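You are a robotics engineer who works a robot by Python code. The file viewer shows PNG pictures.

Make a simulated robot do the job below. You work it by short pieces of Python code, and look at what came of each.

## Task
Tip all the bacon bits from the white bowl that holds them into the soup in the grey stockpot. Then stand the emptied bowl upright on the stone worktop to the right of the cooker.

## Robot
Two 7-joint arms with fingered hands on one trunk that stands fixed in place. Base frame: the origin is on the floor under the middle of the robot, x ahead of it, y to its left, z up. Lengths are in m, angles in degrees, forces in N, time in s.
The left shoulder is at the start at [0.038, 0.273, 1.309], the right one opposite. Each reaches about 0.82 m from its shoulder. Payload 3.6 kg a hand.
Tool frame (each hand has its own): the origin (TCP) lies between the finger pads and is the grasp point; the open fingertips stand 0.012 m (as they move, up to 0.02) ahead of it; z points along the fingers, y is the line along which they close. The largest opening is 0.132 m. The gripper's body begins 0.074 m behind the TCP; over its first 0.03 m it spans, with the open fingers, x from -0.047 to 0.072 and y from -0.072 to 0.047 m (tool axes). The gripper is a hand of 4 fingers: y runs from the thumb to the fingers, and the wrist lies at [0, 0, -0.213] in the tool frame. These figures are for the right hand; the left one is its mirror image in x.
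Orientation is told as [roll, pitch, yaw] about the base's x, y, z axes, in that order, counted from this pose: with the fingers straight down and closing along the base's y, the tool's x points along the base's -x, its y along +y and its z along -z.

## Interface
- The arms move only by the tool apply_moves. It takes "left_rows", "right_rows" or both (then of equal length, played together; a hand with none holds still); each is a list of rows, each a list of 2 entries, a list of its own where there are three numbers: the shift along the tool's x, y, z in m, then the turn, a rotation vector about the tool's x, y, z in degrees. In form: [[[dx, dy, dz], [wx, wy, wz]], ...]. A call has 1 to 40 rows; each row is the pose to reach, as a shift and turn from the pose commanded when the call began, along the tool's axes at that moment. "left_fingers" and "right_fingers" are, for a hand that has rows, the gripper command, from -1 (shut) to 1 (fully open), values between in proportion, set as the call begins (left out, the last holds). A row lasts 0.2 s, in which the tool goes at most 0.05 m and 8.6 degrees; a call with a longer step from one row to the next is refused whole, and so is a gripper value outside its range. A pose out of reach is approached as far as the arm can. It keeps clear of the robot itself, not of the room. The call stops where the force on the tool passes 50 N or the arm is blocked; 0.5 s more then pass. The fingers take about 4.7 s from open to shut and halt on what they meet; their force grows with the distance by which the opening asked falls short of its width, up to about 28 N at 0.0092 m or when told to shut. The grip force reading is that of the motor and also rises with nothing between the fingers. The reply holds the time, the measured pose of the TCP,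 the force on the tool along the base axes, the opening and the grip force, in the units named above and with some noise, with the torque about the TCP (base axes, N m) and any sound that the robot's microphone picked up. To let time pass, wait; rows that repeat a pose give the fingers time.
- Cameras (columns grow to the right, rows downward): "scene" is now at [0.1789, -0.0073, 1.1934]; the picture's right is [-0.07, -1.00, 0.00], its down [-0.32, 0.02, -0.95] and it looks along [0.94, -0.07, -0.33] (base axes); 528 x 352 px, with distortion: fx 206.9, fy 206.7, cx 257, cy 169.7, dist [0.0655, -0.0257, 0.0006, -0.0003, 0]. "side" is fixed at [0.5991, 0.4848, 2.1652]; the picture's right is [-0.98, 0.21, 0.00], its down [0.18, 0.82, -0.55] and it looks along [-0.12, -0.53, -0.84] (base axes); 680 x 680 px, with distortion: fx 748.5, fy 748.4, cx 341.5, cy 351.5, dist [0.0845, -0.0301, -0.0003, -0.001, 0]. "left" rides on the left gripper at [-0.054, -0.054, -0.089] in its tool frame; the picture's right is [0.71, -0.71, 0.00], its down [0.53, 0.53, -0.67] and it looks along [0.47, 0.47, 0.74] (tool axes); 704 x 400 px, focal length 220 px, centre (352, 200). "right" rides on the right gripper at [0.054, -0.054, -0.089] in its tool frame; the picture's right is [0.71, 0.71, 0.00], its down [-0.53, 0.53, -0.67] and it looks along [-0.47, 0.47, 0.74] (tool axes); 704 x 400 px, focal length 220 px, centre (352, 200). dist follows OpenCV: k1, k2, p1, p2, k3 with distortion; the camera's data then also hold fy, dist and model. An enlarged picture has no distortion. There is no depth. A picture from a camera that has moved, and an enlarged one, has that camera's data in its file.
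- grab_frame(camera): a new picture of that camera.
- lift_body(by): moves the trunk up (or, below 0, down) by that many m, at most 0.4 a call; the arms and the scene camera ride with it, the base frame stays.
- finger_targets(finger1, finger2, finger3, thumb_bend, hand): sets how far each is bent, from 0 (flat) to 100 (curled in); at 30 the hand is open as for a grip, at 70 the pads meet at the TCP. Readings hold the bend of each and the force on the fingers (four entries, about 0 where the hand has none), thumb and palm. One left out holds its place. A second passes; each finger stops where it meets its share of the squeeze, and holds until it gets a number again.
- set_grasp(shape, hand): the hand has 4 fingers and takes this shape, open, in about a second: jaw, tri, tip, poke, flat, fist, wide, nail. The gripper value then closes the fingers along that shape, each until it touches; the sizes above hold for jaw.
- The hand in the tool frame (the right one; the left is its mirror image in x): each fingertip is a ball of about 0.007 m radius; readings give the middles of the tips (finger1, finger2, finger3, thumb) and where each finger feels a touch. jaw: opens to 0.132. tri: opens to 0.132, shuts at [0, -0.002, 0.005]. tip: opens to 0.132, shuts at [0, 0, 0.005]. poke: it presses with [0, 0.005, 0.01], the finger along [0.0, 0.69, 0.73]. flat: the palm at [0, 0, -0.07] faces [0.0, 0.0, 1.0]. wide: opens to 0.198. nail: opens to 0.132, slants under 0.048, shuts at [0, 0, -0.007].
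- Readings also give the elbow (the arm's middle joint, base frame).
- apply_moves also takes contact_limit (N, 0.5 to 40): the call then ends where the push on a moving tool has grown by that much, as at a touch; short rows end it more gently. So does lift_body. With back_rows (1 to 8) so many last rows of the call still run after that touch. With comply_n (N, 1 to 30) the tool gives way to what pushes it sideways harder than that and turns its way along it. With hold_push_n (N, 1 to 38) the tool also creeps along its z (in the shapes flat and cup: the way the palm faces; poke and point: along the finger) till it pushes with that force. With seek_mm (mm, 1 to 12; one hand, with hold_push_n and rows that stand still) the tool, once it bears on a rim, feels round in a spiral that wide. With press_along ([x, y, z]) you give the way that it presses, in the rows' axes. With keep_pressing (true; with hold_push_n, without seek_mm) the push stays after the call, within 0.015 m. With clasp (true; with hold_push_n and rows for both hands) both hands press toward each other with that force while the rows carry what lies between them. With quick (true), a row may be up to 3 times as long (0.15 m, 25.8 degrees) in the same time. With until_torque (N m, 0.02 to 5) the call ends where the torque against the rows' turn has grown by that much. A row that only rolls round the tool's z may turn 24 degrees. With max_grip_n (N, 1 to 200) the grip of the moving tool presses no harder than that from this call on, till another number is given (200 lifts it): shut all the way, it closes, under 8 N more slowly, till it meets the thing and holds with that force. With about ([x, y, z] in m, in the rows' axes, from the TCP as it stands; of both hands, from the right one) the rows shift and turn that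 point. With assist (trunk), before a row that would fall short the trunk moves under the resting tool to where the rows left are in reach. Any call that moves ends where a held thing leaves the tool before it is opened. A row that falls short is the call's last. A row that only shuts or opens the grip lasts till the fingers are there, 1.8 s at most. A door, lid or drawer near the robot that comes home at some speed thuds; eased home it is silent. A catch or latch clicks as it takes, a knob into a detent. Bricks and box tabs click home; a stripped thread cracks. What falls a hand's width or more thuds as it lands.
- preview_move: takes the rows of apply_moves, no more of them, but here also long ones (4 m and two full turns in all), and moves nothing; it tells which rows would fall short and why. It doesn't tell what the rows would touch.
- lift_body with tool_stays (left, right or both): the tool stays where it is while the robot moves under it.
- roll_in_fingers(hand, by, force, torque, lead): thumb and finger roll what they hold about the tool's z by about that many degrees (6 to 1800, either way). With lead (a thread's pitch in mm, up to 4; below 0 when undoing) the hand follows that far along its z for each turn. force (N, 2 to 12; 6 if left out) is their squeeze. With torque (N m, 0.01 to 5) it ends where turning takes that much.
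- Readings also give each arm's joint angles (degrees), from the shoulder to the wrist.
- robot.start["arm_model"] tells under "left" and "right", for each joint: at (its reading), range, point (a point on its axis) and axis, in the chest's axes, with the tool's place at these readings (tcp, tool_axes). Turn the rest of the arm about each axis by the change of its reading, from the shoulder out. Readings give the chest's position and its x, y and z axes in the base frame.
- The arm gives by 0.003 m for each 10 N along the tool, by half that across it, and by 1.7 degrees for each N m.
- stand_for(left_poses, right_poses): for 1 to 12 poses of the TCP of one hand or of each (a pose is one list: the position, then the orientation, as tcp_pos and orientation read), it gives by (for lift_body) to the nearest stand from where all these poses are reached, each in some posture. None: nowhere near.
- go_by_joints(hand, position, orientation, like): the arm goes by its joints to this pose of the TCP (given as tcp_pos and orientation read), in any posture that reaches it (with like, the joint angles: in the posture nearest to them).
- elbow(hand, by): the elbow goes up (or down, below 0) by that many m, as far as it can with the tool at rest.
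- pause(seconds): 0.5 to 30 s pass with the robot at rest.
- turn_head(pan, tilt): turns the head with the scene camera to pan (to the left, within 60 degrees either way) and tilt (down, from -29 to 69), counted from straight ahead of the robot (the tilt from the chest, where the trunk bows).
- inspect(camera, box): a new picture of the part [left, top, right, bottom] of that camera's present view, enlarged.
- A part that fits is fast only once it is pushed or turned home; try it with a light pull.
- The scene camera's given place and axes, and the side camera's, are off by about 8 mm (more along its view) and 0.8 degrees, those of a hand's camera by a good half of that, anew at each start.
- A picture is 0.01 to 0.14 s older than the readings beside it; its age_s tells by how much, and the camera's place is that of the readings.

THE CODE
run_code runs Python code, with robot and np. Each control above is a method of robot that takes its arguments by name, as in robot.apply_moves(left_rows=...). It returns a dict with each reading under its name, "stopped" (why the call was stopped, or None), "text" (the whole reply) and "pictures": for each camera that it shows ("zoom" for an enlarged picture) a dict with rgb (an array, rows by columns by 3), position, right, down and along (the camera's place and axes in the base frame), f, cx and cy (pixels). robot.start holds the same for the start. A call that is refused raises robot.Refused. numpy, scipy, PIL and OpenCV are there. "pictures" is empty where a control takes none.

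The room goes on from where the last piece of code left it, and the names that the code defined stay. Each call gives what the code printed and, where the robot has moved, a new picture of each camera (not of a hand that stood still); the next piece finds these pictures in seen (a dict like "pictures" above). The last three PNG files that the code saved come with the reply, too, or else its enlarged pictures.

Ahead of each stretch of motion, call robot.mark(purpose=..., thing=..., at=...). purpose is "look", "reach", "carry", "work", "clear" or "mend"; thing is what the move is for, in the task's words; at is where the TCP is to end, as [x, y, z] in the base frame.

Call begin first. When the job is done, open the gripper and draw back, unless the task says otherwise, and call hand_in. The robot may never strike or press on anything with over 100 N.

Request:
begin()

```text
The code runs in /workdir/runs/start0.
time_s: 0.0
left_tcp_pos: [0.4815, -0.0151, 1.3551]
left_orientation: [0.1, 0.0, 0.0]
left_ft_force: [0.3, -0.5, 0.6]
left_ft_torque: [0.01, 0.03, 0.0]
left_grip_width: 0.1316
left_finger_force: 0.1
left_shape: jaw
left_bend: [30.0, 30.0, 30.0, 30.0]
left_finger forces: [0.1, 0.0, 0.1, 0.1, 0.0, 0.1]
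left_fingertips: [[-0.0723, -0.0004, 0.0045], [0.0004, 0.0725, 0.0045], [0.0729, 0.0003, 0.0052], [0.0006, -0.0728, 0.0044]]
left_joint angles: [123.4, 13.6, -77.2, 34.3, -64.9, 109.7, -39.0]
left_elbow: [0.2931, 0.1776, 1.458]
right_tcp_pos: [0.2856, -0.4234, 1.434]
right_orientation: [0.0, 0.0, 0.1]
right_ft_force: [0.1, 0.1, -0.2]
right_ft_torque: [0.01, 0.03, -0.01]
right_grip_width: 0.1317
right_finger_force: 0.1
right_shape: jaw
right_bend: [30.0, 30.0, 30.0, 30.0]
right_finger forces: [0.0, 0.0, 0.1, 0.0, 0.0, 0.0]
right_fingertips: [[0.0711, 0.0002, 0.0048], [-0.0001, 0.0724, 0.0054], [-0.0721, -0.0011, 0.0047], [-0.0002, -0.0727, 0.0052]]
right_joint angles: [10.7, 146.4, 8.2, 87.9, -32.1, 106.2, 99.2]
right_elbow: [0.0173, -0.4529, 1.5423]
trunk travel left (down, up): [-0.555, 0.121]
chest position: [0.0008, -0.0009, 1.2783]
chest axes: [[1.0, -0.0002, -0.0044], [0.0002, 1.0, 0.0001], [0.0044, -0.0001, 1.0]]
head pan, tilt: [-4.0, 18.9]
at 0 s; pictures: scene, right, left, side
```

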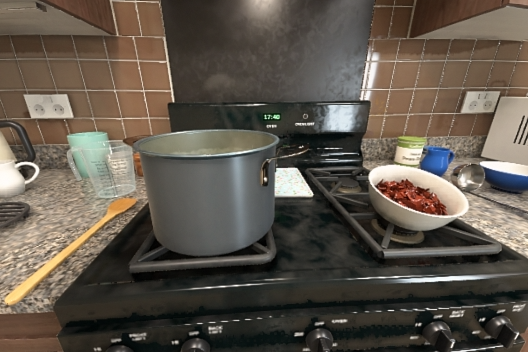

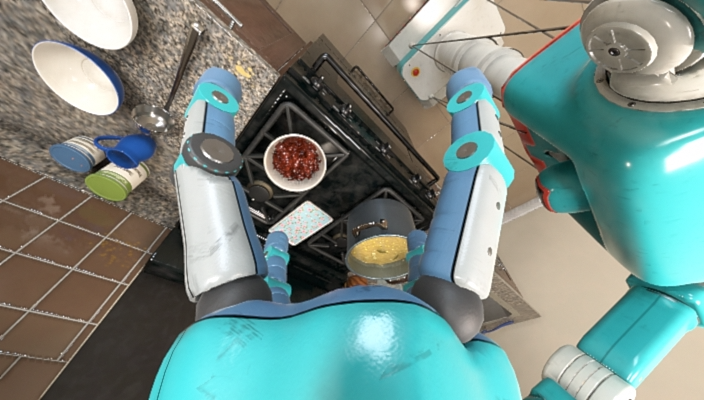

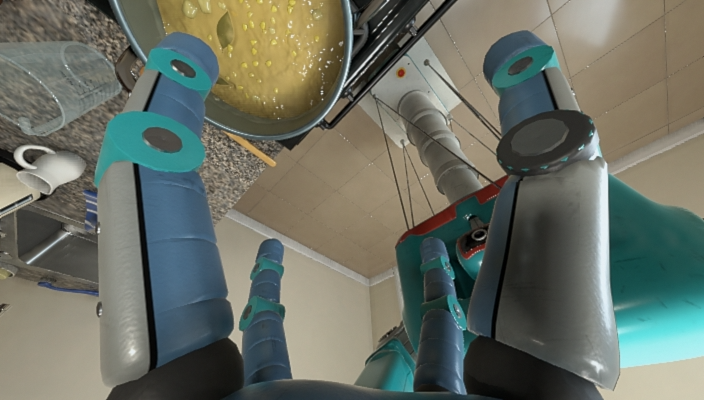

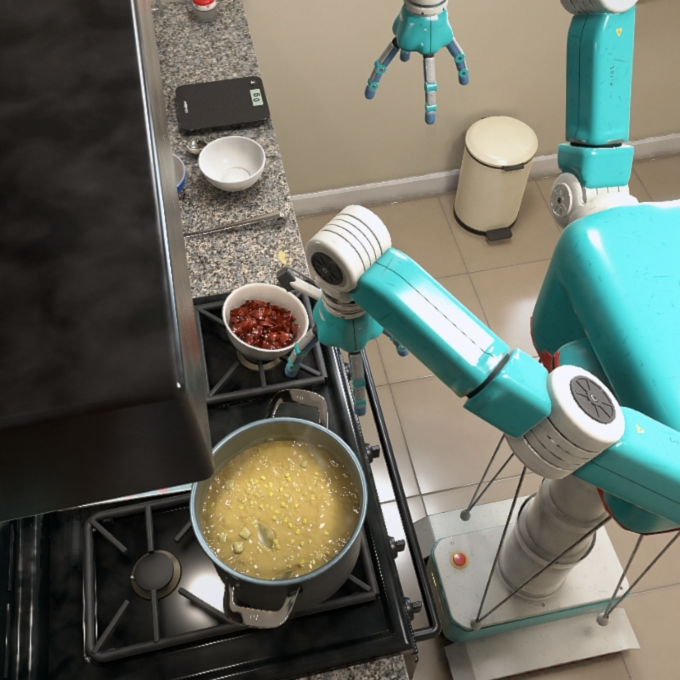

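```python
import json
from PIL import Image
print({k:v for k,v in robot.start.items() if k not in ('pictures','text')})
for k,p in robot.start['pictures'].items():
    print(k,{a:b for a,b in p.items() if a!='rgb'}, p['rgb'].shape)
a=robot.inspect(camera='scene',box=[340,120,528,280])
b=robot.inspect(camera='side',box=[170,220,370,420])
c=robot.inspect(camera='side',box=[130,50,370,320])
for r in (a,b,c):
    print(r['text']); print({a:b for a,b in r['pictures']['zoom'].items() if a!='rgb'},r['pictures']['zoom']['rgb'].shape)
```

```text
{'stopped': None, 'time_s': 0.0, 'left_tcp_pos': [0.4815, -0.0151, 1.3551], 'left_orientation': [0.1, 0.0, 0.0], 'left_ft_force': [0.3, -0.5, 0.6], 'left_ft_torque': [0.01, 0.03, 0.0], 'left_grip_width': 0.1316, 'left_finger_force': 0.1, 'left_shape': 'jaw', 'left_bend': [30.0, 30.0, 30.0, 30.0], 'left_finger forces': [0.1, 0.0, 0.1, 0.1, 0.0, 0.1], 'left_fingertips': [[-0.0723, -0.0004, 0.0045], [0.0004, 0.0725, 0.0045], [0.0729, 0.0003, 0.0052], [0.0006, -0.0728, 0.0044]], 'left_joint angles': [123.4, 13.6, -77.2, 34.3, -64.9, 109.7, -39.0], 'left_elbow': [0.2931, 0.1776, 1.458], 'right_tcp_pos': [0.2856, -0.4234, 1.434], 'right_orientation': [0.0, 0.0, 0.1], 'right_ft_force': [0.1, 0.1, -0.2], 'right_ft_torque': [0.01, 0.03, -0.01], 'right_grip_width': 0.1317, 'right_finger_force': 0.1, 'right_shape': 'jaw', 'right_bend': [30.0, 30.0, 30.0, 30.0], 'right_finger forces': [0.0, 0.0, 0.1, 0.0, 0.0, 0.0], 'right_fingertips': [[0.0711, 0.0002, 0.0048], [-0.0001, 0.0724, 0.0054], [-0.0721, -0.0011, 0.0047], [-0.0002, -0.0727, 0.0052]], 'right_joint angles': [10.7, 146.4, 8.2, 87.9, -32.1, 106.2, 99.2], 'right_elbow': [0.0173, -0.4529, 1.5423], 'trunk travel left (down, up)': [-0.555, 0.121], 'chest position': [0.0008, -0.0009, 1.2783], 'chest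 axes': [[1.0, -0.0002, -0.0044], [0.0002, 1.0, 0.0001], [0.0044, -0.0001, 1.0]], 'head pan, tilt': [-4.0, 18.9], 'arm_model': {'left': {'at': [123.39, 13.65, -77.17, 34.26, -64.85, 109.68, -39.03], 'range': [[-66.0, 170.0], [-23.0, 147.0], [-147.0, 147.0], [2.0, 144.0], [-164.0, 164.0], [-115.0, 115.0], [-172.0, 172.0]], 'point': [[0.0191, 0.2147, 0.0015], [0.0359, 0.2735, 0.0313], [0.1139, 0.2528, 0.0787], [0.2908, 0.176, 0.1853], [0.3631, 0.1285, 0.2283], [0.479, -0.0148, 0.2947], [0.4792, -0.0148, 0.2397]], 'axis': [[0.0002, -0.9554, -0.2955], [-0.5508, -0.2467, 0.7973], [-0.833, 0.2213, -0.507], [0.5257, 0.031, -0.8501], [-0.5915, 0.7316, -0.3391], [0.7768, 0.6297, 0.0034], [-0.0042, -0.0003, 1.0]], 'slides': [False, False, False, False, False, False, False], 'tcp': [0.4798, -0.0147, 0.0818], 'tool_axes': [[-1.0, 0.0, -0.0042], [0.0, 1.0, 0.0003], [0.0042, 0.0003, -1.0]]}, 'right': {'at': [10.7, 146.45, 8.25, 87.85, -32.09, 106.24, 99.15], 'range': [[-66.0, 170.0], [-23.0, 147.0], [-147.0, 147.0], [2.0, 144.0], [-164.0, 164.0], [-115.0, 115.0], [-172.0, 172.0]], 'point': [[0.0191, -0.2145, 0.0015], [0.0229, -0.2824, 0.0019], [0.0118, -0.3345, 0.0789], [0.0138, -0.4508, 0.266], [0.0965, -0.4532, 0.3159], [0.2819, -0.4233, 0.3715], [0.2822, -0.4233, 0.3165]], 'axis': [[-0.0002, -0.9553, 0.2956], [-0.9825, -0.0549, -0.178], [-0.1181, -0.5559, 0.8228], [-0.2836, 0.813, 0.5086], [0.9466, 0.1523, 0.2843], [-0.1586, 0.9873, -0.0009], [0.0049, -0.0001, -1.0]], 'slides': [False, False, False, False, False, False, False], 'tcp': [0.2829, -0.4234, 0.1586], 'tool_axes': [[-1.0, 0.0004, -0.0049], [0.0004, 1.0, -0.0001], [0.0049, -0.0001, -1.0]]}}}
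scene {'position': array([ 0.1789, -0.0073,  1.1934]), 'right': array([-0.0692, -0.9976,  0.    ]), 'down': array([-0.3243,  0.0225, -0.9457]), 'along': array([ 0.9434, -0.0655, -0.3251]), 'f': 206.9, 'cx': 257.0, 'cy': 169.7, 'fy': 206.7, 'dist': array([ 0.0655, -0.0257,  0.0006, -0.0003,  0.    ]), 'model': 'radial', 'age_s': 0.101} (352, 528, 3)
right {'position': array([ 0.2318, -0.4779,  1.5238]), 'right': array([-7.066e-01,  7.076e-01,  4.000e-04]), 'down': array([0.5269, 0.5257, 0.6679]), 'along': array([ 0.4724,  0.4721, -0.7442]), 'f': 219.8, 'cx': 352.0, 'cy': 200.0, 'age_s': 0.105} (400, 704, 3)
left {'position': array([ 0.5377, -0.0694,  1.4435]), 'right': array([-0.7073, -0.7069, -0.0008]), 'down': array([-0.5264,  0.5259,  0.6681]), 'along': array([-0.4719,  0.473 , -0.7441]), 'f': 219.8, 'cx': 352.0, 'cy': 200.0, 'age_s': 0.102} (400, 704, 3)
side {'position': array([0.5991, 0.4848, 2.1652]), 'right': array([-0.9767,  0.2146,  0.    ]), 'down': array([ 0.1798,  0.8184, -0.5459]), 'along': array([-0.1171, -0.5331, -0.8379]), 'f': 748.5, 'cx': 341.5, 'cy': 351.5, 'fy': 748.4, 'dist': array([ 0.0845, -0.0301, -0.0003, -0.001 ,  0.    ]), 'model': 'radial', 'age_s': 0.104} (680, 680, 3)
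2.26 times; it has an f, cx and cy of its own
{'position': array([ 0.1789, -0.0073,  1.1934]), 'right': array([-0.0692, -0.9976,  0.    ]), 'down': array([-0.3243,  0.0225, -0.9457]), 'along': array([ 0.9434, -0.0655, -0.3251]), 'f': 466.7, 'cx': -86.7, 'cy': 110.8, 'age_s': 0.101} (354, 528, 3)
3.41 times; it has an f, cx and cy of its own
{'position': array([0.5991, 0.4848, 2.1652]), 'right': array([-0.9767,  0.2146,  0.    ]), 'down': array([ 0.1798,  0.8184, -0.5459]), 'along': array([-0.1171, -0.5331, -0.8379]), 'f': 2549.2, 'cx': 582.0, 'cy': 446.6, 'age_s': 0.104} (680, 680, 3)
2.55 times; it has an f, cx and cy of its own
{'position': array([0.5991, 0.4848, 2.1652]), 'right': array([-0.9767,  0.2146,  0.    ]), 'down': array([ 0.1798,  0.8184, -0.5459]), 'along': array([-0.1171, -0.5331, -0.8379]), 'f': 1911.0, 'cx': 571.5, 'cy': 759.8, 'age_s': 0.104} (680, 680, 3)
at 0 s; pictures: 002_zoom.png, 003_zoom.png, 004_zoom.png
```

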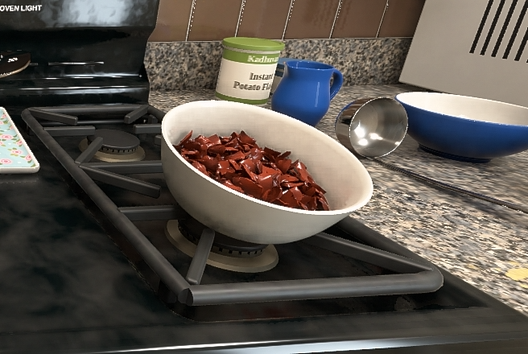

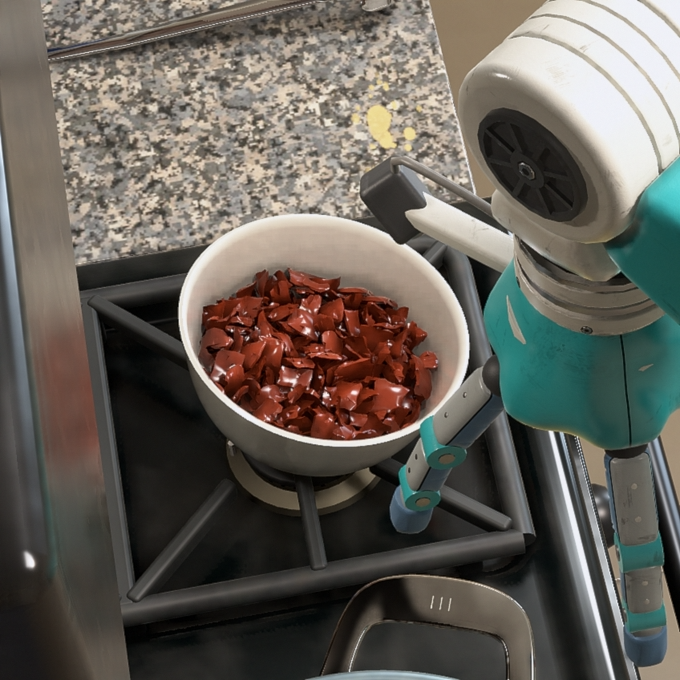

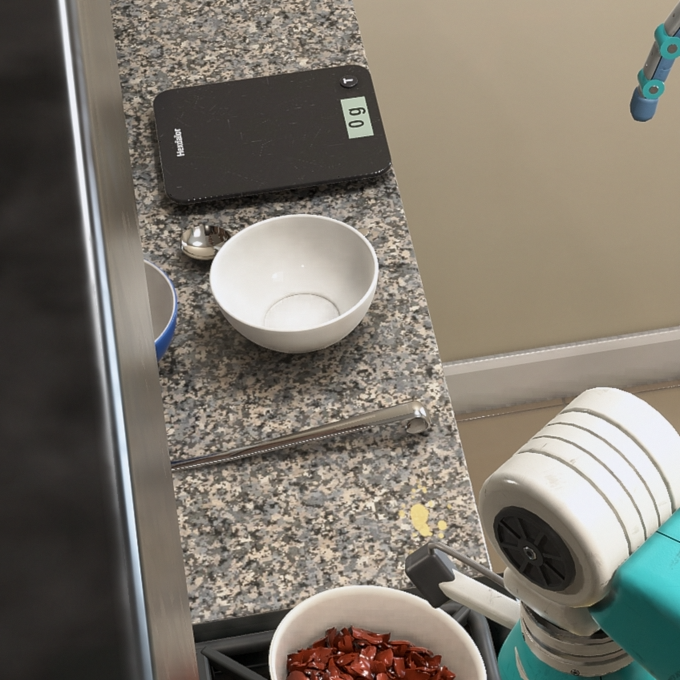

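```python
Z={}
Z['sc_bowl']=a['pictures']['zoom'];Z['sd_bowl']=b['pictures']['zoom'];Z['sd_top']=c['pictures']['zoom']
def zoom(cam,box,name):
    r=robot.inspect(camera=cam,box=box); Z[name]=r['pictures']['zoom']; return Z[name]
zoom('right',[235,110,355,210],'r_bowl')
zoom('side',[160,370,420,650],'sd_pot')
zoom('scene',[110,100,330,280],'sc_pot')
for k in Z: print(k,Z[k]['rgb'].shape,Z[k]['f'])
```

```text
sc_bowl (354, 528, 3) 466.7
sd_bowl (680, 680, 3) 2549.2
sd_top (680, 680, 3) 1911.0
r_bowl (400, 704, 3) 879.0
sd_pot (680, 680, 3) 1841.3
sc_pot (354, 528, 3) 412.6
at 0 s; pictures: 005_zoom.png, 006_zoom.png, 007_zoom.png
```

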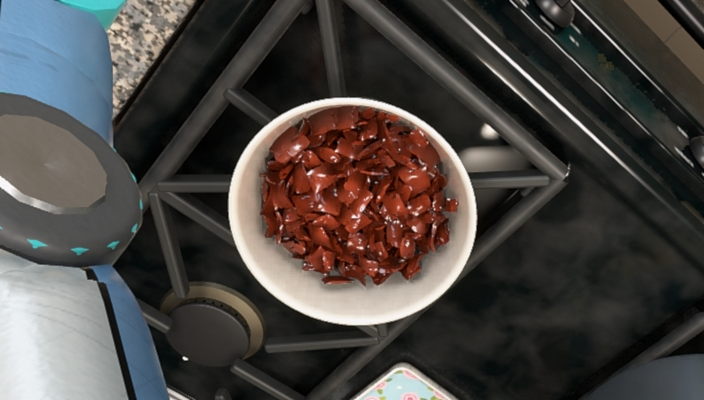

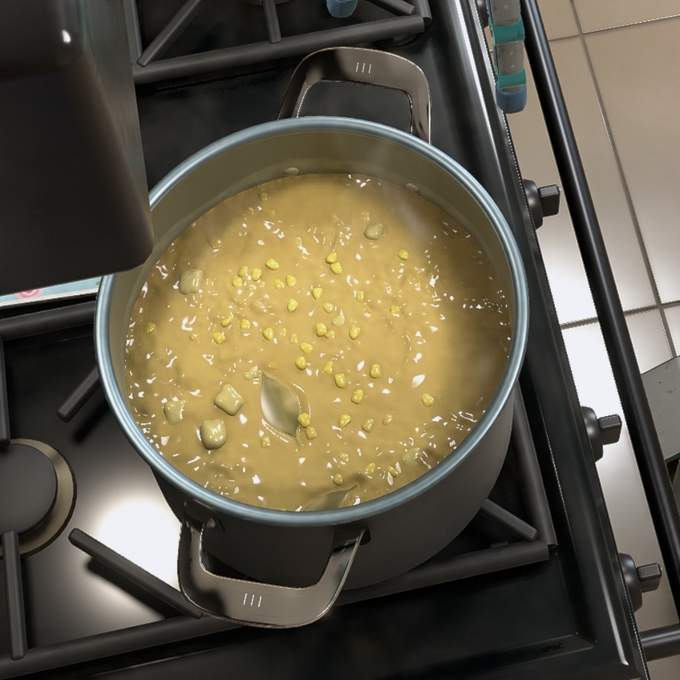

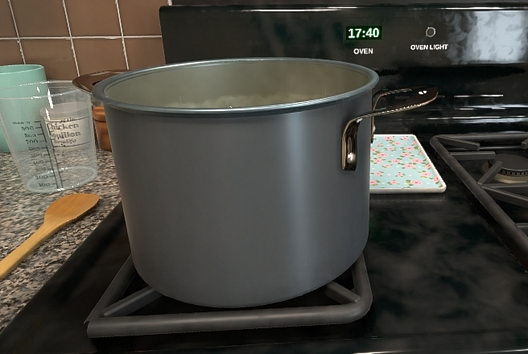

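```python
import cv2
from scipy.optimize import least_squares
from scipy.spatial.transform import Rotation as Rot
def ray(p,u,v):
    if 'dist' in p and p['dist'] is not None:
        K=np.array([[p['f'],0,p['cx']],[0,p.get('fy',p['f']),p['cy']],[0,0,1]])
        x,y=cv2.undistortPoints(np.array([[[u,v]]],float),K,np.array(p['dist'],float))[0,0]
    else: x,y=(u-p['cx'])/p['f'],(v-p['cy'])/p['f']
    d=p['along']+x*p['right']+y*p['down']; return np.array(p['position']),d/np.linalg.norm(d)
def onz(p,u,v,z):
    o,d=ray(p,u,v); return o+d*(z-o[2])/d[2]
def proj(p,X):
    X=np.atleast_2d(X)-p['position']
    c=np.stack([X@p['right'],X@p['down'],X@p['along']],1)
    if 'dist' in p and p['dist'] is not None:
        K=np.array([[p['f'],0,p['cx']],[0,p.get('fy',p['f']),p['cy']],[0,0,1]])
        return cv2.projectPoints(c,np.zeros(3),np.zeros(3),K,np.array(p['dist'],float))[0][:,0]
    return np.stack([p['cx']+p['f']*c[:,0]/c[:,2],p['cy']+p['f']*c[:,1]/c[:,2]],1)
def tri(obs):
    A=np.zeros((3,3));B=np.zeros(3)
    rs=[ray(*o) for o in obs]
    for o,d in rs:
        M=np.eye(3)-np.outer(d,d);A+=M;B+=M@o
    X=np.linalg.solve(A,B)
    return X,[round(float(np.linalg.norm(np.cross(X-o,d))),4) for o,d in rs]
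th=np.linspace(0,2*np.pi,720)
def circ(c,r): return np.array(c)+r*np.stack([np.cos(th),np.sin(th),0*th],1)
def fitc(obs,x0):
    def res(x):
        out=[]
        for p,pts in obs:
            q=proj(p,circ(x[:3],x[3])); D=np.linalg.norm(x[:3]-p['position'])
            for pt in pts: out.append(cv2.pointPolygonTest(q.astype(np.float32),(float(pt[0]),float(pt[1])),True)/p['f']*D*1000)
        return np.array(out)
    s=least_squares(res,x0,diff_step=1e-3); return s.x,np.round(s.fun,1)
bo=[(Z['sd_bowl'],[(179,310),(200,256),(250,223),(305,213),(360,222),(450,290),(469,345),(345,446),(280,435),(220,400),(190,355)]),
(Z['r_bowl'],[(229,205),(250,142),(290,111),(345,97),(410,112),(455,152),(477,215),(460,272),(420,310),(360,325),(300,313),(250,272)]),
(Z['sc_bowl'],[(161,124),(180,104),(215,100),(280,113),(330,139),(365,170),(373,190),(360,208),(320,215),(260,204),(205,176),(172,148)])]
xb,r_=fitc(bo,[0.55,-0.3,1.0,0.08]);print(xb,r_)
for s in ([0,1],[0,2],[1,2]): print(fitc([bo[i] for i in s],xb)[0])
po=[(Z['sd_pot'],[(96,320),(152,190),(230,135),(320,116),(420,139),(495,205),(528,300),(505,405),(430,487),(310,526),(200,500),(120,420)]),
(Z['sc_pot'],[(92,92),(130,70),(200,60),(270,57),(340,62),(379,77),(350,96),(290,107),(220,112),(150,111),(105,102)])]
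xp,r_=fitc(po,[0.55,0.05,1.1,0.13]);print(xp,r_)
def draw(p,curves,name,scale=1):
    im=np.ascontiguousarray(p['rgb']).copy()
    if scale!=1: im=cv2.resize(im,None,fx=scale,fy=scale,interpolation=cv2.INTER_CUBIC)
    for C in curves:
        q=(proj(p,C)+0.5)*scale-0.5
        if len(q)==1: cv2.circle(im,tuple(np.round(q[0]).astype(int).tolist()),3,(0,255,0),1)
        else: cv2.polylines(im,[np.round(q*16).astype(np.int32)],False,(0,255,0),1,cv2.LINE_AA,4)
    Image.fromarray(im).save(name)
draw(Z['sc_bowl'],[circ(xb[:3],xb[3])],'a.png',2)
draw(Z['sd_bowl'],[circ(xb[:3],xb[3])],'b.png',1)
draw(robot.start['pictures']['left'],[circ(xp[:3],xp[3])],'c.png',1)
```

```text
[ 0.56182147 -0.354851    1.01617668  0.08574667] [  4.   -1.4  -0.1   3.4   8.1  11.2   3.4   4.3  10.   12.9  11.3  -3.2
   5.7   7.7   5.    3.5   6.3   9.3   6.   -3.3 -11.3 -15.6 -13.3   1.
 -17.1 -21.3 -17.1  -4.6   7.6  -6.2 -20.9 -26.  -21.3  -6.1   7.8]
[ 0.56325984 -0.35468637  1.02512499  0.08175028]
[ 0.55668641 -0.35580046  1.01517517  0.08576328]
[ 0.56765223 -0.35323825  1.0139834   0.09107965]
[0.59549582 0.04940897 1.11692309 0.13156071] [-0.9 -1.9 -1.9 -1.3  0.1  2.2  3.6  4.6  4.7  3.3  2.5  1.4 -9.2 -2.9
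 -1.3 -1.1 -0.4  1.5  0.9  0.2 -0.8 -3.2 -5.2]
at 0 s; pictures: a.png, b.png, c.png
```

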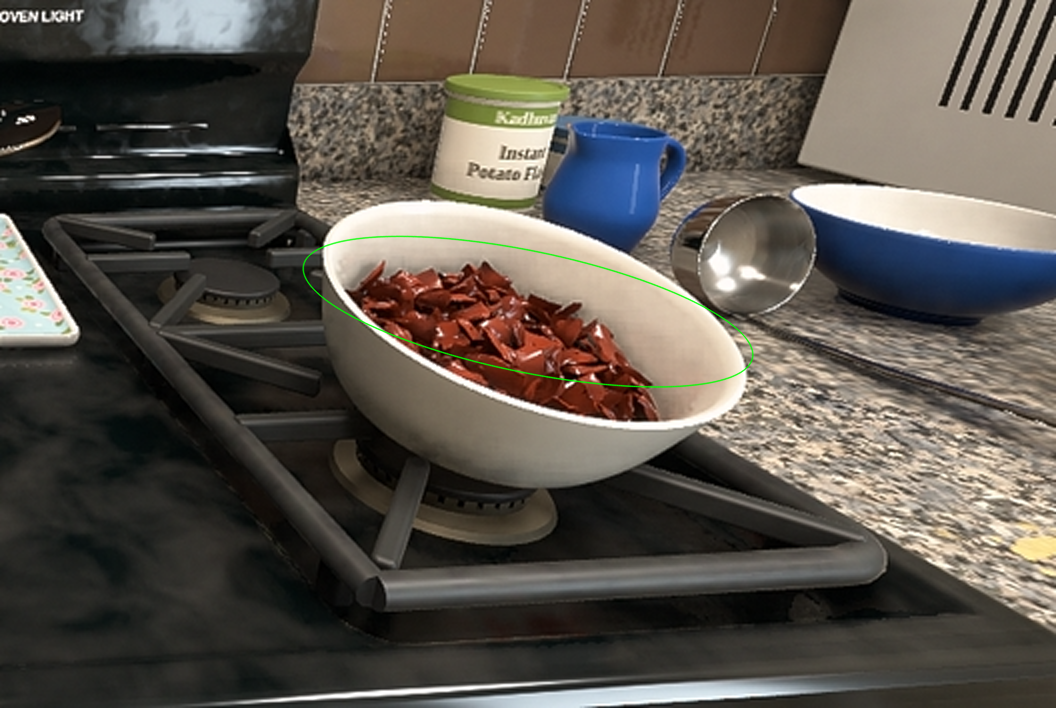

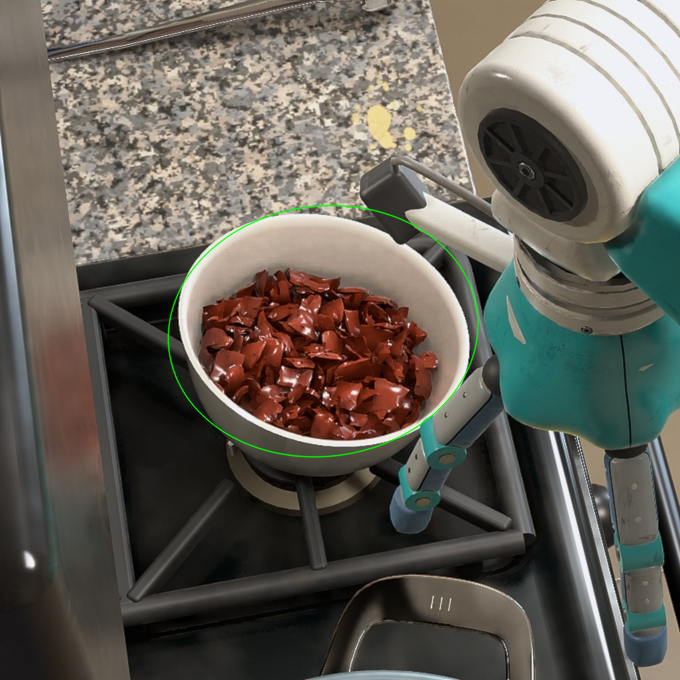

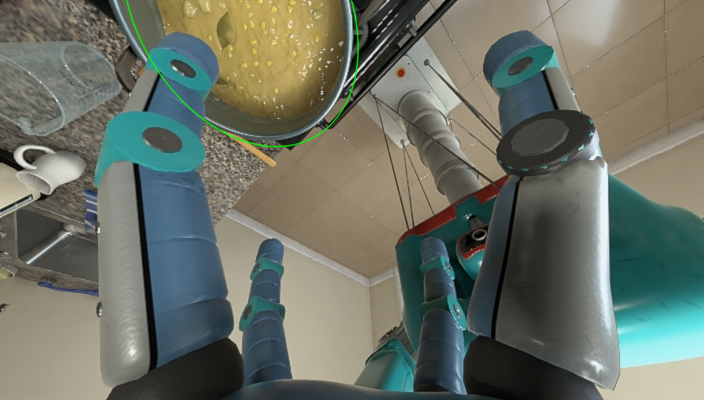

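```python
def circ3(c,r,n):
    n=np.array(n,float);n/=np.linalg.norm(n);a=np.cross([0,1,0],n);a/=np.linalg.norm(a);b=np.cross(n,a)
    return np.array(c)+r*(np.outer(np.cos(th),a)+np.outer(np.sin(th),b))
def sdist(p,C,pts,c):
    q=proj(p,C);D=np.linalg.norm(c-p['position'])
    return [cv2.pointPolygonTest(q.astype(np.float32),(float(pt[0]),float(pt[1])),True)/p['f']*D*1000 for pt in pts]
def fitc3(obs,x0,off=False):
    def res(x):
        out=[]
        for i,(p,pts) in enumerate(obs):
            o=x[6+3*i:9+3*i] if off else 0
            out+=sdist(p,circ3(x[:3]+o,x[3],[x[4],x[5],1]),pts,x[:3])
        if off: out+=list(x[6:]*1000/10)
        return np.array(out)
    x0=np.array(list(x0)+([0]*3*len(obs) if off else []),float)
    s=least_squares(lambda y:res(y-1),x0+1,diff_step=1e-4); return s.x-1,np.round(s.fun,1)
np.set_printoptions(precision=4,suppress=True,linewidth=150)
xb,r_=fitc3(bo,[0.56,-0.35,1.016,0.08,-0.2,0]);print(xb,r_)
xb2,r_=fitc3(bo,xb,True);print(xb2,r_)
print(np.degrees(np.arctan(np.hypot(*xb2[4:6]))))
po2=po+[(robot.start['pictures']['left'],[(110,0),(128,38),(205,118),(240,134),(275,139),(315,128),(340,95),(352,50),(350,2)])]
xp2,r_=fitc3(po2,list(xp)+[0,0],True);print(xp2,r_)
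draw(Z['sc_bowl'],[circ3(xb[:3],xb[3],[xb[4],xb[5],1])],'a.png',2)
zoom('scene',[355,150,475,260],'sc_bowl2')
Image.fromarray(cv2.resize(Z['sc_bowl2']['rgb'],None,fx=2,fy=2,interpolation=cv2.INTER_CUBIC)).save('b.png')
zoom('right',[20,0,320,220],'r_top')
Image.fromarray(cv2.resize(Z['r_top']['rgb'],None,fx=1.5,fy=1.5,interpolation=cv2.INTER_CUBIC)).save('c.png')
```

```text
[ 0.5606 -0.356   1.0191  0.0819 -0.2871  0.0129] [ 1.5  3.6  4.6  3.5  2.8  1.6 -0.5 -1.5 -1.8 -1.8  0.8 -1.4  2.1  5.9  7.4  8.   8.   4.6  1.4 -2.1 -3.9 -5.5 -4.9  1.1  2.   2.1  0.8  1.1 -3.8
 -9.5 -8.6 -4.4 -2.3  1.7  2.1]
[ 0.5587 -0.3512  1.0204  0.0812 -0.2782 -0.0066  0.0015 -0.0004 -0.0003  0.0106 -0.0031 -0.0029 -0.0112  0.0027  0.0023] [ 0.1  0.2  0.3 -0.6 -0.7  0.6  0.1  0.1 -0.4 -0.9  0.8  0.5  0.1  0.8 -0.1 -0.7  0.  -0.1  0.8  0.3  0.3 -0.7 -0.6 -1.1  0.1  0.3 -0.6  1.   0.3
 -0.8  0.2  0.  -0.9  1.2  0.6  0.2 -0.  -0.   1.1 -0.3 -0.3 -1.1  0.3  0.2]
15.55096587005125
[ 0.5959  0.0462  1.125   0.1299 -0.0066  0.0061  0.0012  0.0014 -0.0058 -0.0128  0.0061 -0.0052  0.0134 -0.0051  0.0045] [-0.   0.1 -0.  -0.2 -0.2  0.3  0.1  0.2  0.2 -0.6 -0.1  0.6  0.  -1.1  0.1  0.4  0.9 -0.3 -0.3  0.3  0.5 -0.5  0.1 -0.8 -0.6  2.1  1.9  0.5 -3.8
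  0.1  0.8  0.7  0.1  0.1 -0.6 -1.3  0.6 -0.5  1.3 -0.5  0.4]
at 0 s; pictures: a.png, b.png, c.png
```

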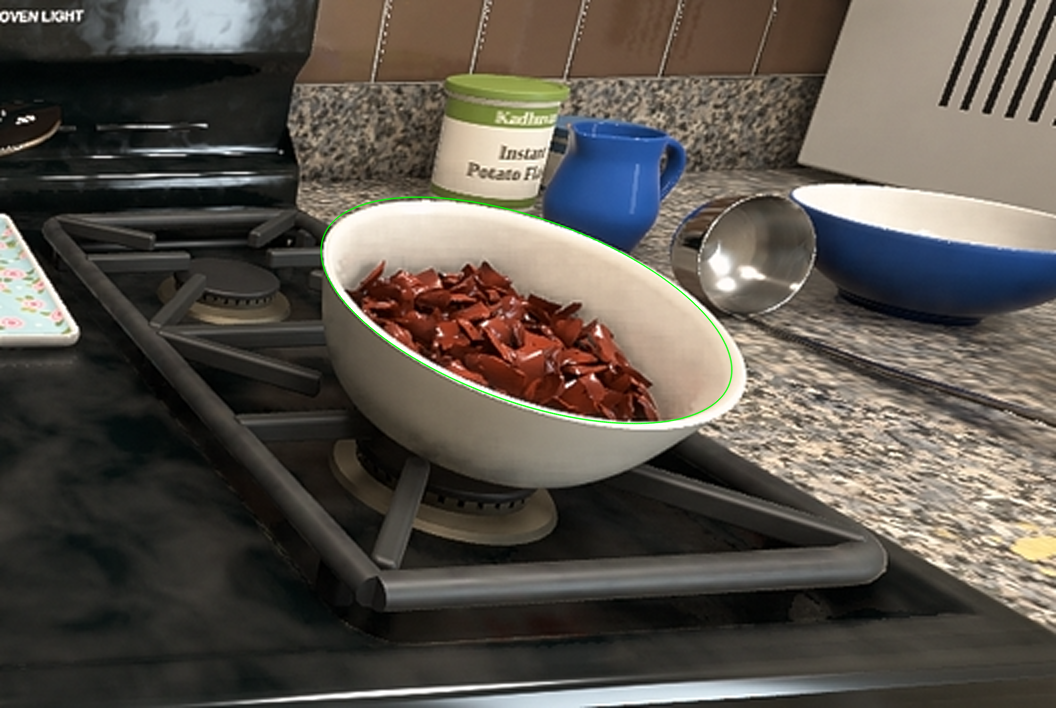

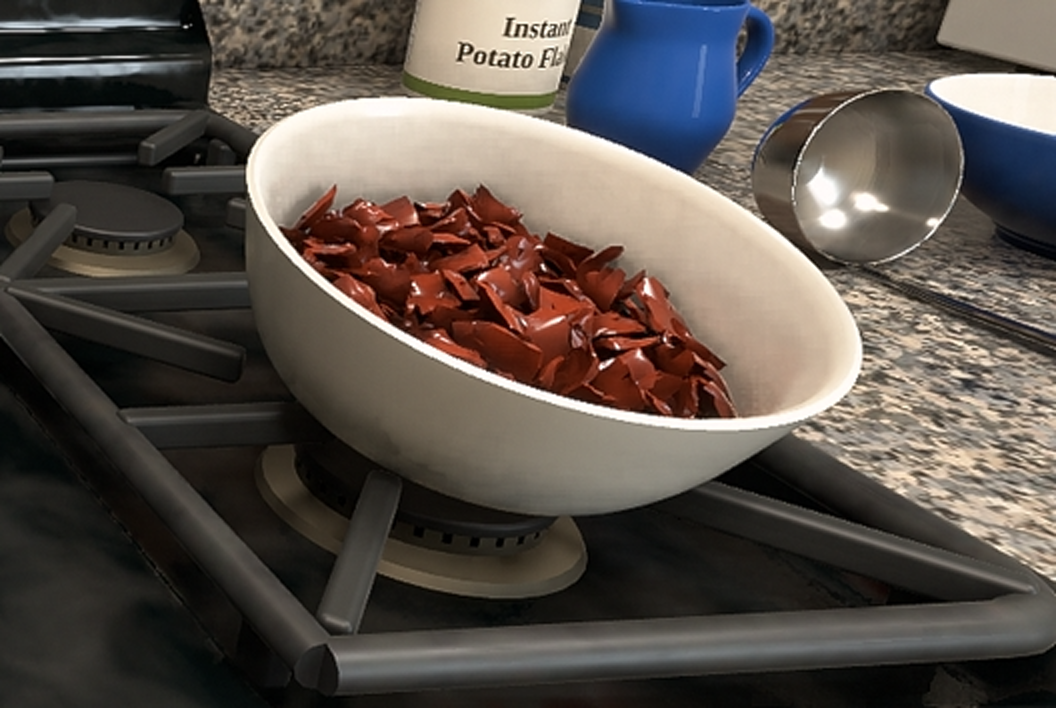

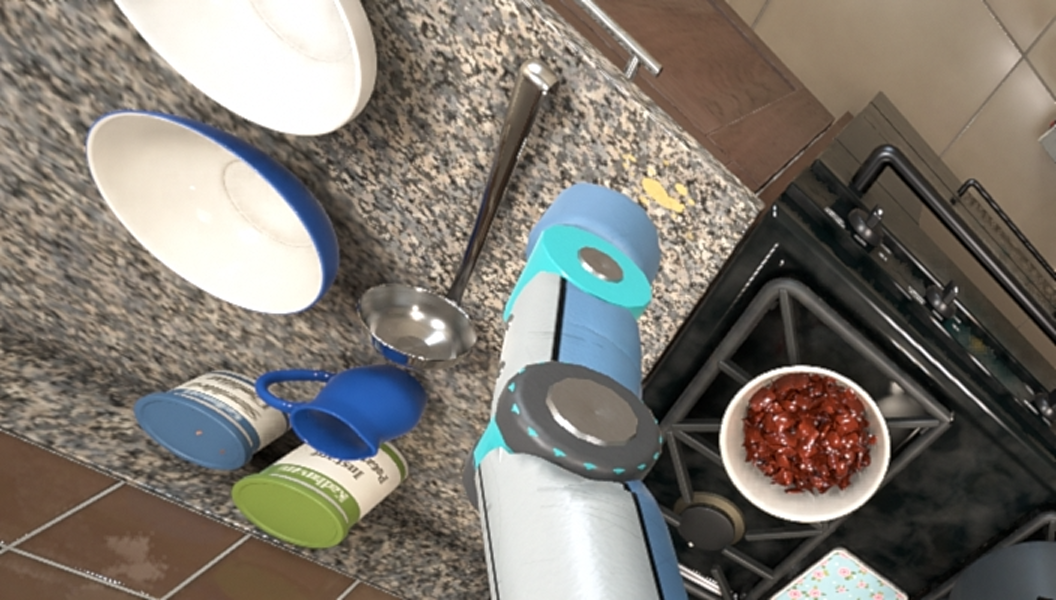

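```python
zoom('side',[350,0,490,140],'sd_hand')
zoom('left',[200,220,500,400],'l_fing')
zoom('left',[60,10,360,260],'l_fing2')
```

```text
at 0 s; pictures: 010_zoom.png, 011_zoom.png, 012_zoom.png
```

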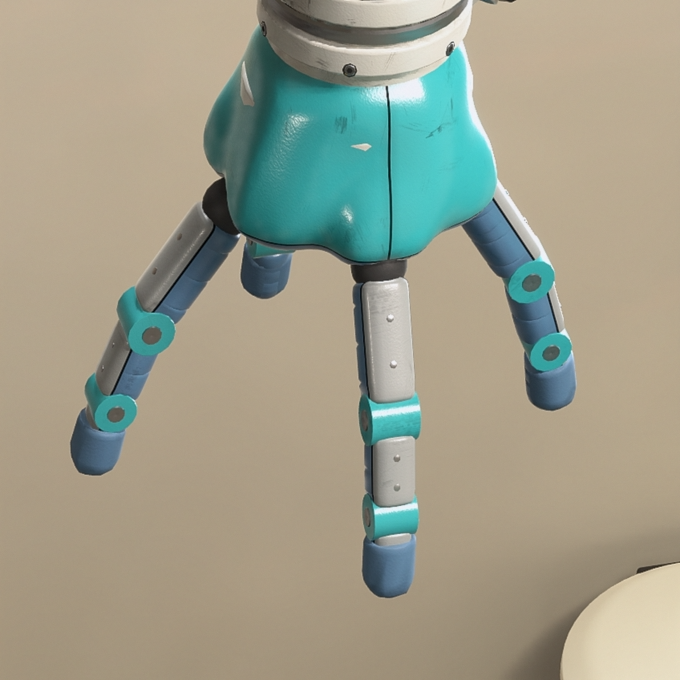

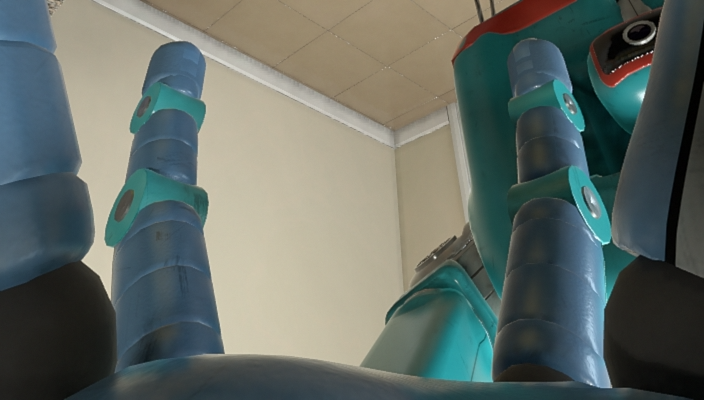

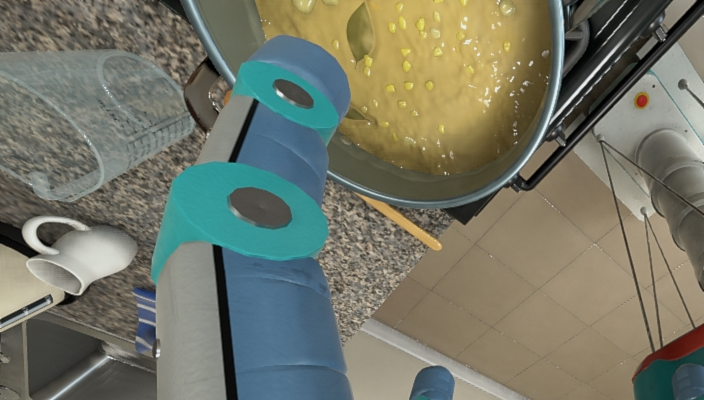

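```python
S=robot.start['pictures']
# yellow stain
print('stain',tri([(Z['sd_bowl'],380,125),(Z['r_top'],660/1.5,193/1.5),(Z['sc_bowl'],520,275)]))
print('stain',tri([(Z['sd_bowl'],380,125),(Z['r_top'],660/1.5,193/1.5)]))
print('ladle end',tri([(Z['sd_top'],422,410),(Z['r_top'],535/1.5,68/1.5)]))
print('grate FL',tri([(Z['sd_bowl'],528,540),(Z['r_bowl'],566,175),(Z['sc_bowl'],186,293)]))
print('pot handle',tri([(Z['sd_pot'],364,68),(Z['sc_pot'],420,92)]))
for z in (0.92,0.94):
    print(z)
    for n,(p,u,v) in dict(edge1=(Z['sd_top'],490,570),edge2=(Z['sd_top'],440,355),cook1=(Z['sd_bowl'],78,266),cook2=(Z['sd_bowl'],205,246),lad1=(Z['sd_top'],175,465),lad2=(Z['sd_top'],420,425),
        r_edge1=(Z['r_top'],762/1.5,203/1.5),r_edge2=(Z['r_top'],545/1.5,3/1.5),r_cook=(Z['r_top'],645/1.5,380/1.5),r_lad=(Z['r_top'],455/1.5,295/1.5),r_lad2=(Z['r_top'],540/1.5,80/1.5),r_ladcup=(Z['r_top'],475/1.5,340/1.5)).items():
        print('  ',n,onz(p,u,v,z))
for z in (1.45,1.5,1.55,1.6,1.7): print('hood',z,onz(S['side'],213,475,z),onz(S['side'],150,0,z),onz(S['side'],0,520,z))
zoom('scene',[130,0,430,120],'sc_up')
zoom('scene',[420,130,528,270],'sc_r')
```

```text
stain (array([ 0.499 , -0.58  ,  0.9157]), [0.0029, 0.0081, 0.0068])
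stain (array([ 0.5013, -0.5763,  0.9212]), [0.0046, 0.0046])
ladle end (array([ 0.4799, -0.6785,  0.9431]), [0.0044, 0.0044])
grate FL (array([ 0.4731, -0.2456,  0.9346]), [0.0035, 0.0064, 0.0038])
pot handle (array([ 0.5363, -0.1105,  1.1127]), [0.0016, 0.0016])
0.92
   edge1 [ 0.4508 -0.5059  0.92  ]
   edge2 [ 0.4474 -0.7586  0.92  ]
   cook1 [ 0.6977 -0.5022  0.92  ]
   cook2 [ 0.6198 -0.5008  0.92  ]
   lad1 [ 0.6946 -0.6781  0.92  ]
   lad2 [ 0.4797 -0.6786  0.92  ]
   r_edge1 [ 0.4489 -0.5111  0.92  ]
   r_edge2 [ 0.4488 -0.6988  0.92  ]
   r_cook [ 0.6858 -0.507   0.92  ]
   r_lad [ 0.7318 -0.6806  0.92  ]
   r_lad2 [ 0.4987 -0.6844  0.92  ]
   r_ladcup [ 0.7675 -0.652   0.92  ]
0.94
   edge1 [ 0.4532 -0.49    0.94  ]
   edge2 [ 0.4499 -0.7386  0.94  ]
   cook1 [ 0.6961 -0.4864  0.94  ]
   cook2 [ 0.6194 -0.485   0.94  ]
   lad1 [ 0.6931 -0.6594  0.94  ]
   lad2 [ 0.4816 -0.6599  0.94  ]
   r_edge1 [ 0.4417 -0.51    0.94  ]
   r_edge2 [ 0.4416 -0.6915  0.94  ]
   r_cook [ 0.6708 -0.5061  0.94  ]
   r_lad [ 0.7152 -0.6739  0.94  ]
   r_lad2 [ 0.4899 -0.6775  0.94  ]
   r_ladcup [ 0.7497 -0.6462  0.94  ]
hood 1.45 [0.6602 0.1491 1.45  ] [ 0.6534 -0.6885  1.45  ] [0.8672 0.1503 1.45  ]
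hood 1.5 [0.6559 0.1726 1.5   ] [ 0.6496 -0.6065  1.5   ] [0.8485 0.1736 1.5   ]
hood 1.55 [0.6517 0.1961 1.55  ] [ 0.6458 -0.5244  1.55  ] [0.8297 0.197  1.55  ]
hood 1.6 [0.6474 0.2195 1.6   ] [ 0.642  -0.4424  1.6   ] [0.811  0.2204 1.6   ]
hood 1.7 [0.6388 0.2665 1.7   ] [ 0.6344 -0.2784  1.7   ] [0.7735 0.2672 1.7   ]
at 0 s; pictures: 013_zoom.png, 014_zoom.png
```

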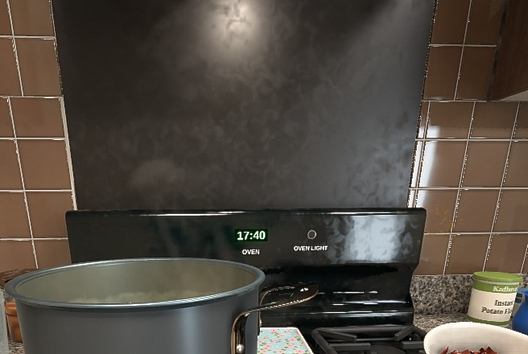

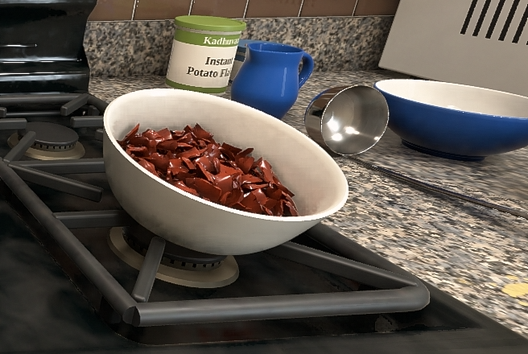

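```python
p=Z['sc_bowl2']
rim=[(246,180),(262,135),(320,105),(400,96),(500,107),(600,137),(700,180),(780,232),(840,295),(862,350),(850,390),(810,416),(720,431),(620,423),(520,395),(420,352),(330,297),(270,235)]
rim=[((u+.5)/2-.5,(v+.5)/2-.5) for u,v in rim]
bo[2]=(p,rim)
xb2,r_=fitc3(bo,xb,True);print(xb2,r_)
Cs=xb2[:3]+xb2[12:15];n=np.array([xb2[4],xb2[5],1]);n/=np.linalg.norm(n)
sil=[(246,220),(247,260),(252,310),(265,355),(290,395),(330,435),(380,468),(440,495),(500,511),(560,516),(620,510),(680,493),(730,470),(790,432)]
hs=np.arange(0,0.09,0.005)
for grp in (sil[:8],sil[7:]):
    rr=[]
    for u,v in grp:
        o,d=ray(p,(u+.5)/2-.5,(v+.5)/2-.5)
        t=(-hs-(o-Cs)@n)/(d@n);X=o+np.outer(t,d)-Cs
        rr.append(np.linalg.norm(X-np.outer(X@n,n),axis=1))
    print(np.min(rr,0))
print(hs)
# arm model
AM=robot.start['arm_model']
def fk(side,q,chest=None):
    m=AM[side];R=np.eye(3);t=np.zeros(3);pts=[]
    for i in range(7):
        P=np.array(m['point'][i]);pts.append(R@P+t)
        Ri=Rot.from_rotvec(np.array(m['axis'][i])/np.linalg.norm(m['axis'][i])*np.radians(q[i]-m['at'][i])).as_matrix()
        t=t+R@(P-Ri@P);R=R@Ri
    cp,cA=chest if chest is not None else (np.array(robot.start['chest position']),np.array(robot.start['chest axes']).T)
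    return cp+cA@(R@np.array(m['tcp'])+t),cA@R@np.array(m['tool_axes']).T,[cp+cA@x for x in pts]
print(fk('right',AM['right']['at']))
```

```text
[ 0.5577 -0.3516  1.0214  0.0808 -0.2778  0.0147  0.0026 -0.0009 -0.0024  0.0091 -0.0035  0.     -0.0114  0.0044  0.002 ] [-0.4 -0.   0.6  0.  -0.1  0.4 -0.5  0.7  0.2 -0.7  0.5  0.7 -0.1  0.5 -0.4 -0.6  0.3  0.1  0.6 -0.1  0.1 -0.6 -0.3 -0.5 -0.   0.4 -0.  -0.4  0.3
 -0.2 -0.2  0.2 -0.1 -0.4  0.3  0.3 -0.5  0.1  0.3 -0.3  0.1  0.3 -0.1 -0.2  0.9 -0.4  0.  -1.1  0.4  0.2]
[0.0853 0.0819 0.0791 0.077  0.0756 0.0748 0.0725 0.071  0.0702 0.0676 0.0654 0.0634 0.0602 0.0549 0.049  0.0431 0.0372 0.0312]
[0.0832 0.0804 0.0783 0.077  0.0765 0.0753 0.0732 0.0718 0.0699 0.0676 0.0655 0.0622 0.059  0.0547 0.049  0.0432 0.0375 0.0318]
[0.    0.005 0.01  0.015 0.02  0.025 0.03  0.035 0.04  0.045 0.05  0.055 0.06  0.065 0.07  0.075 0.08  0.085]
(array([ 0.2843, -0.4244,  1.4356]), array([[-1.    ,  0.0006,  0.0005],
       [ 0.0006,  1.    , -0.    ],
       [-0.0005, -0.    , -1.    ]]), [array([ 0.0199, -0.2154,  1.2797]), array([ 0.0237, -0.2833,  1.2801]), array([ 0.0129, -0.3354,  1.3571]), array([ 0.0157, -0.4517,  1.5442]), array([ 0.0986, -0.4542,  1.5937]), array([ 0.2842, -0.4243,  1.6485]), array([ 0.2843, -0.4243,  1.5935])])
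at 0 s; pictures: none, as the robot has not moved
```

```python
prof_h=np.array([0,0.01,0.02,0.03,0.04,0.05,0.06,0.07,0.078,0.083]);prof_r=np.array([0.081,0.0783,0.076,0.073,0.070,0.0655,0.059,0.049,0.04,0.038])
def rad(h): return np.interp(h,prof_h,prof_r)
for i,(k,nm,sc) in enumerate((('sd_bowl','a.png',1.6),('r_bowl','b.png',2),('sc_bowl2','c.png',2))):
    C=xb2[:3]+xb2[6+3*i:9+3*i]
    draw(Z[k],[circ3(C-h*n,rad(h)-0.004,n) for h in (0,0.02,0.03,0.04)],nm,sc)
```

```text
at 0 s; pictures: a.png, b.png, c.png
```

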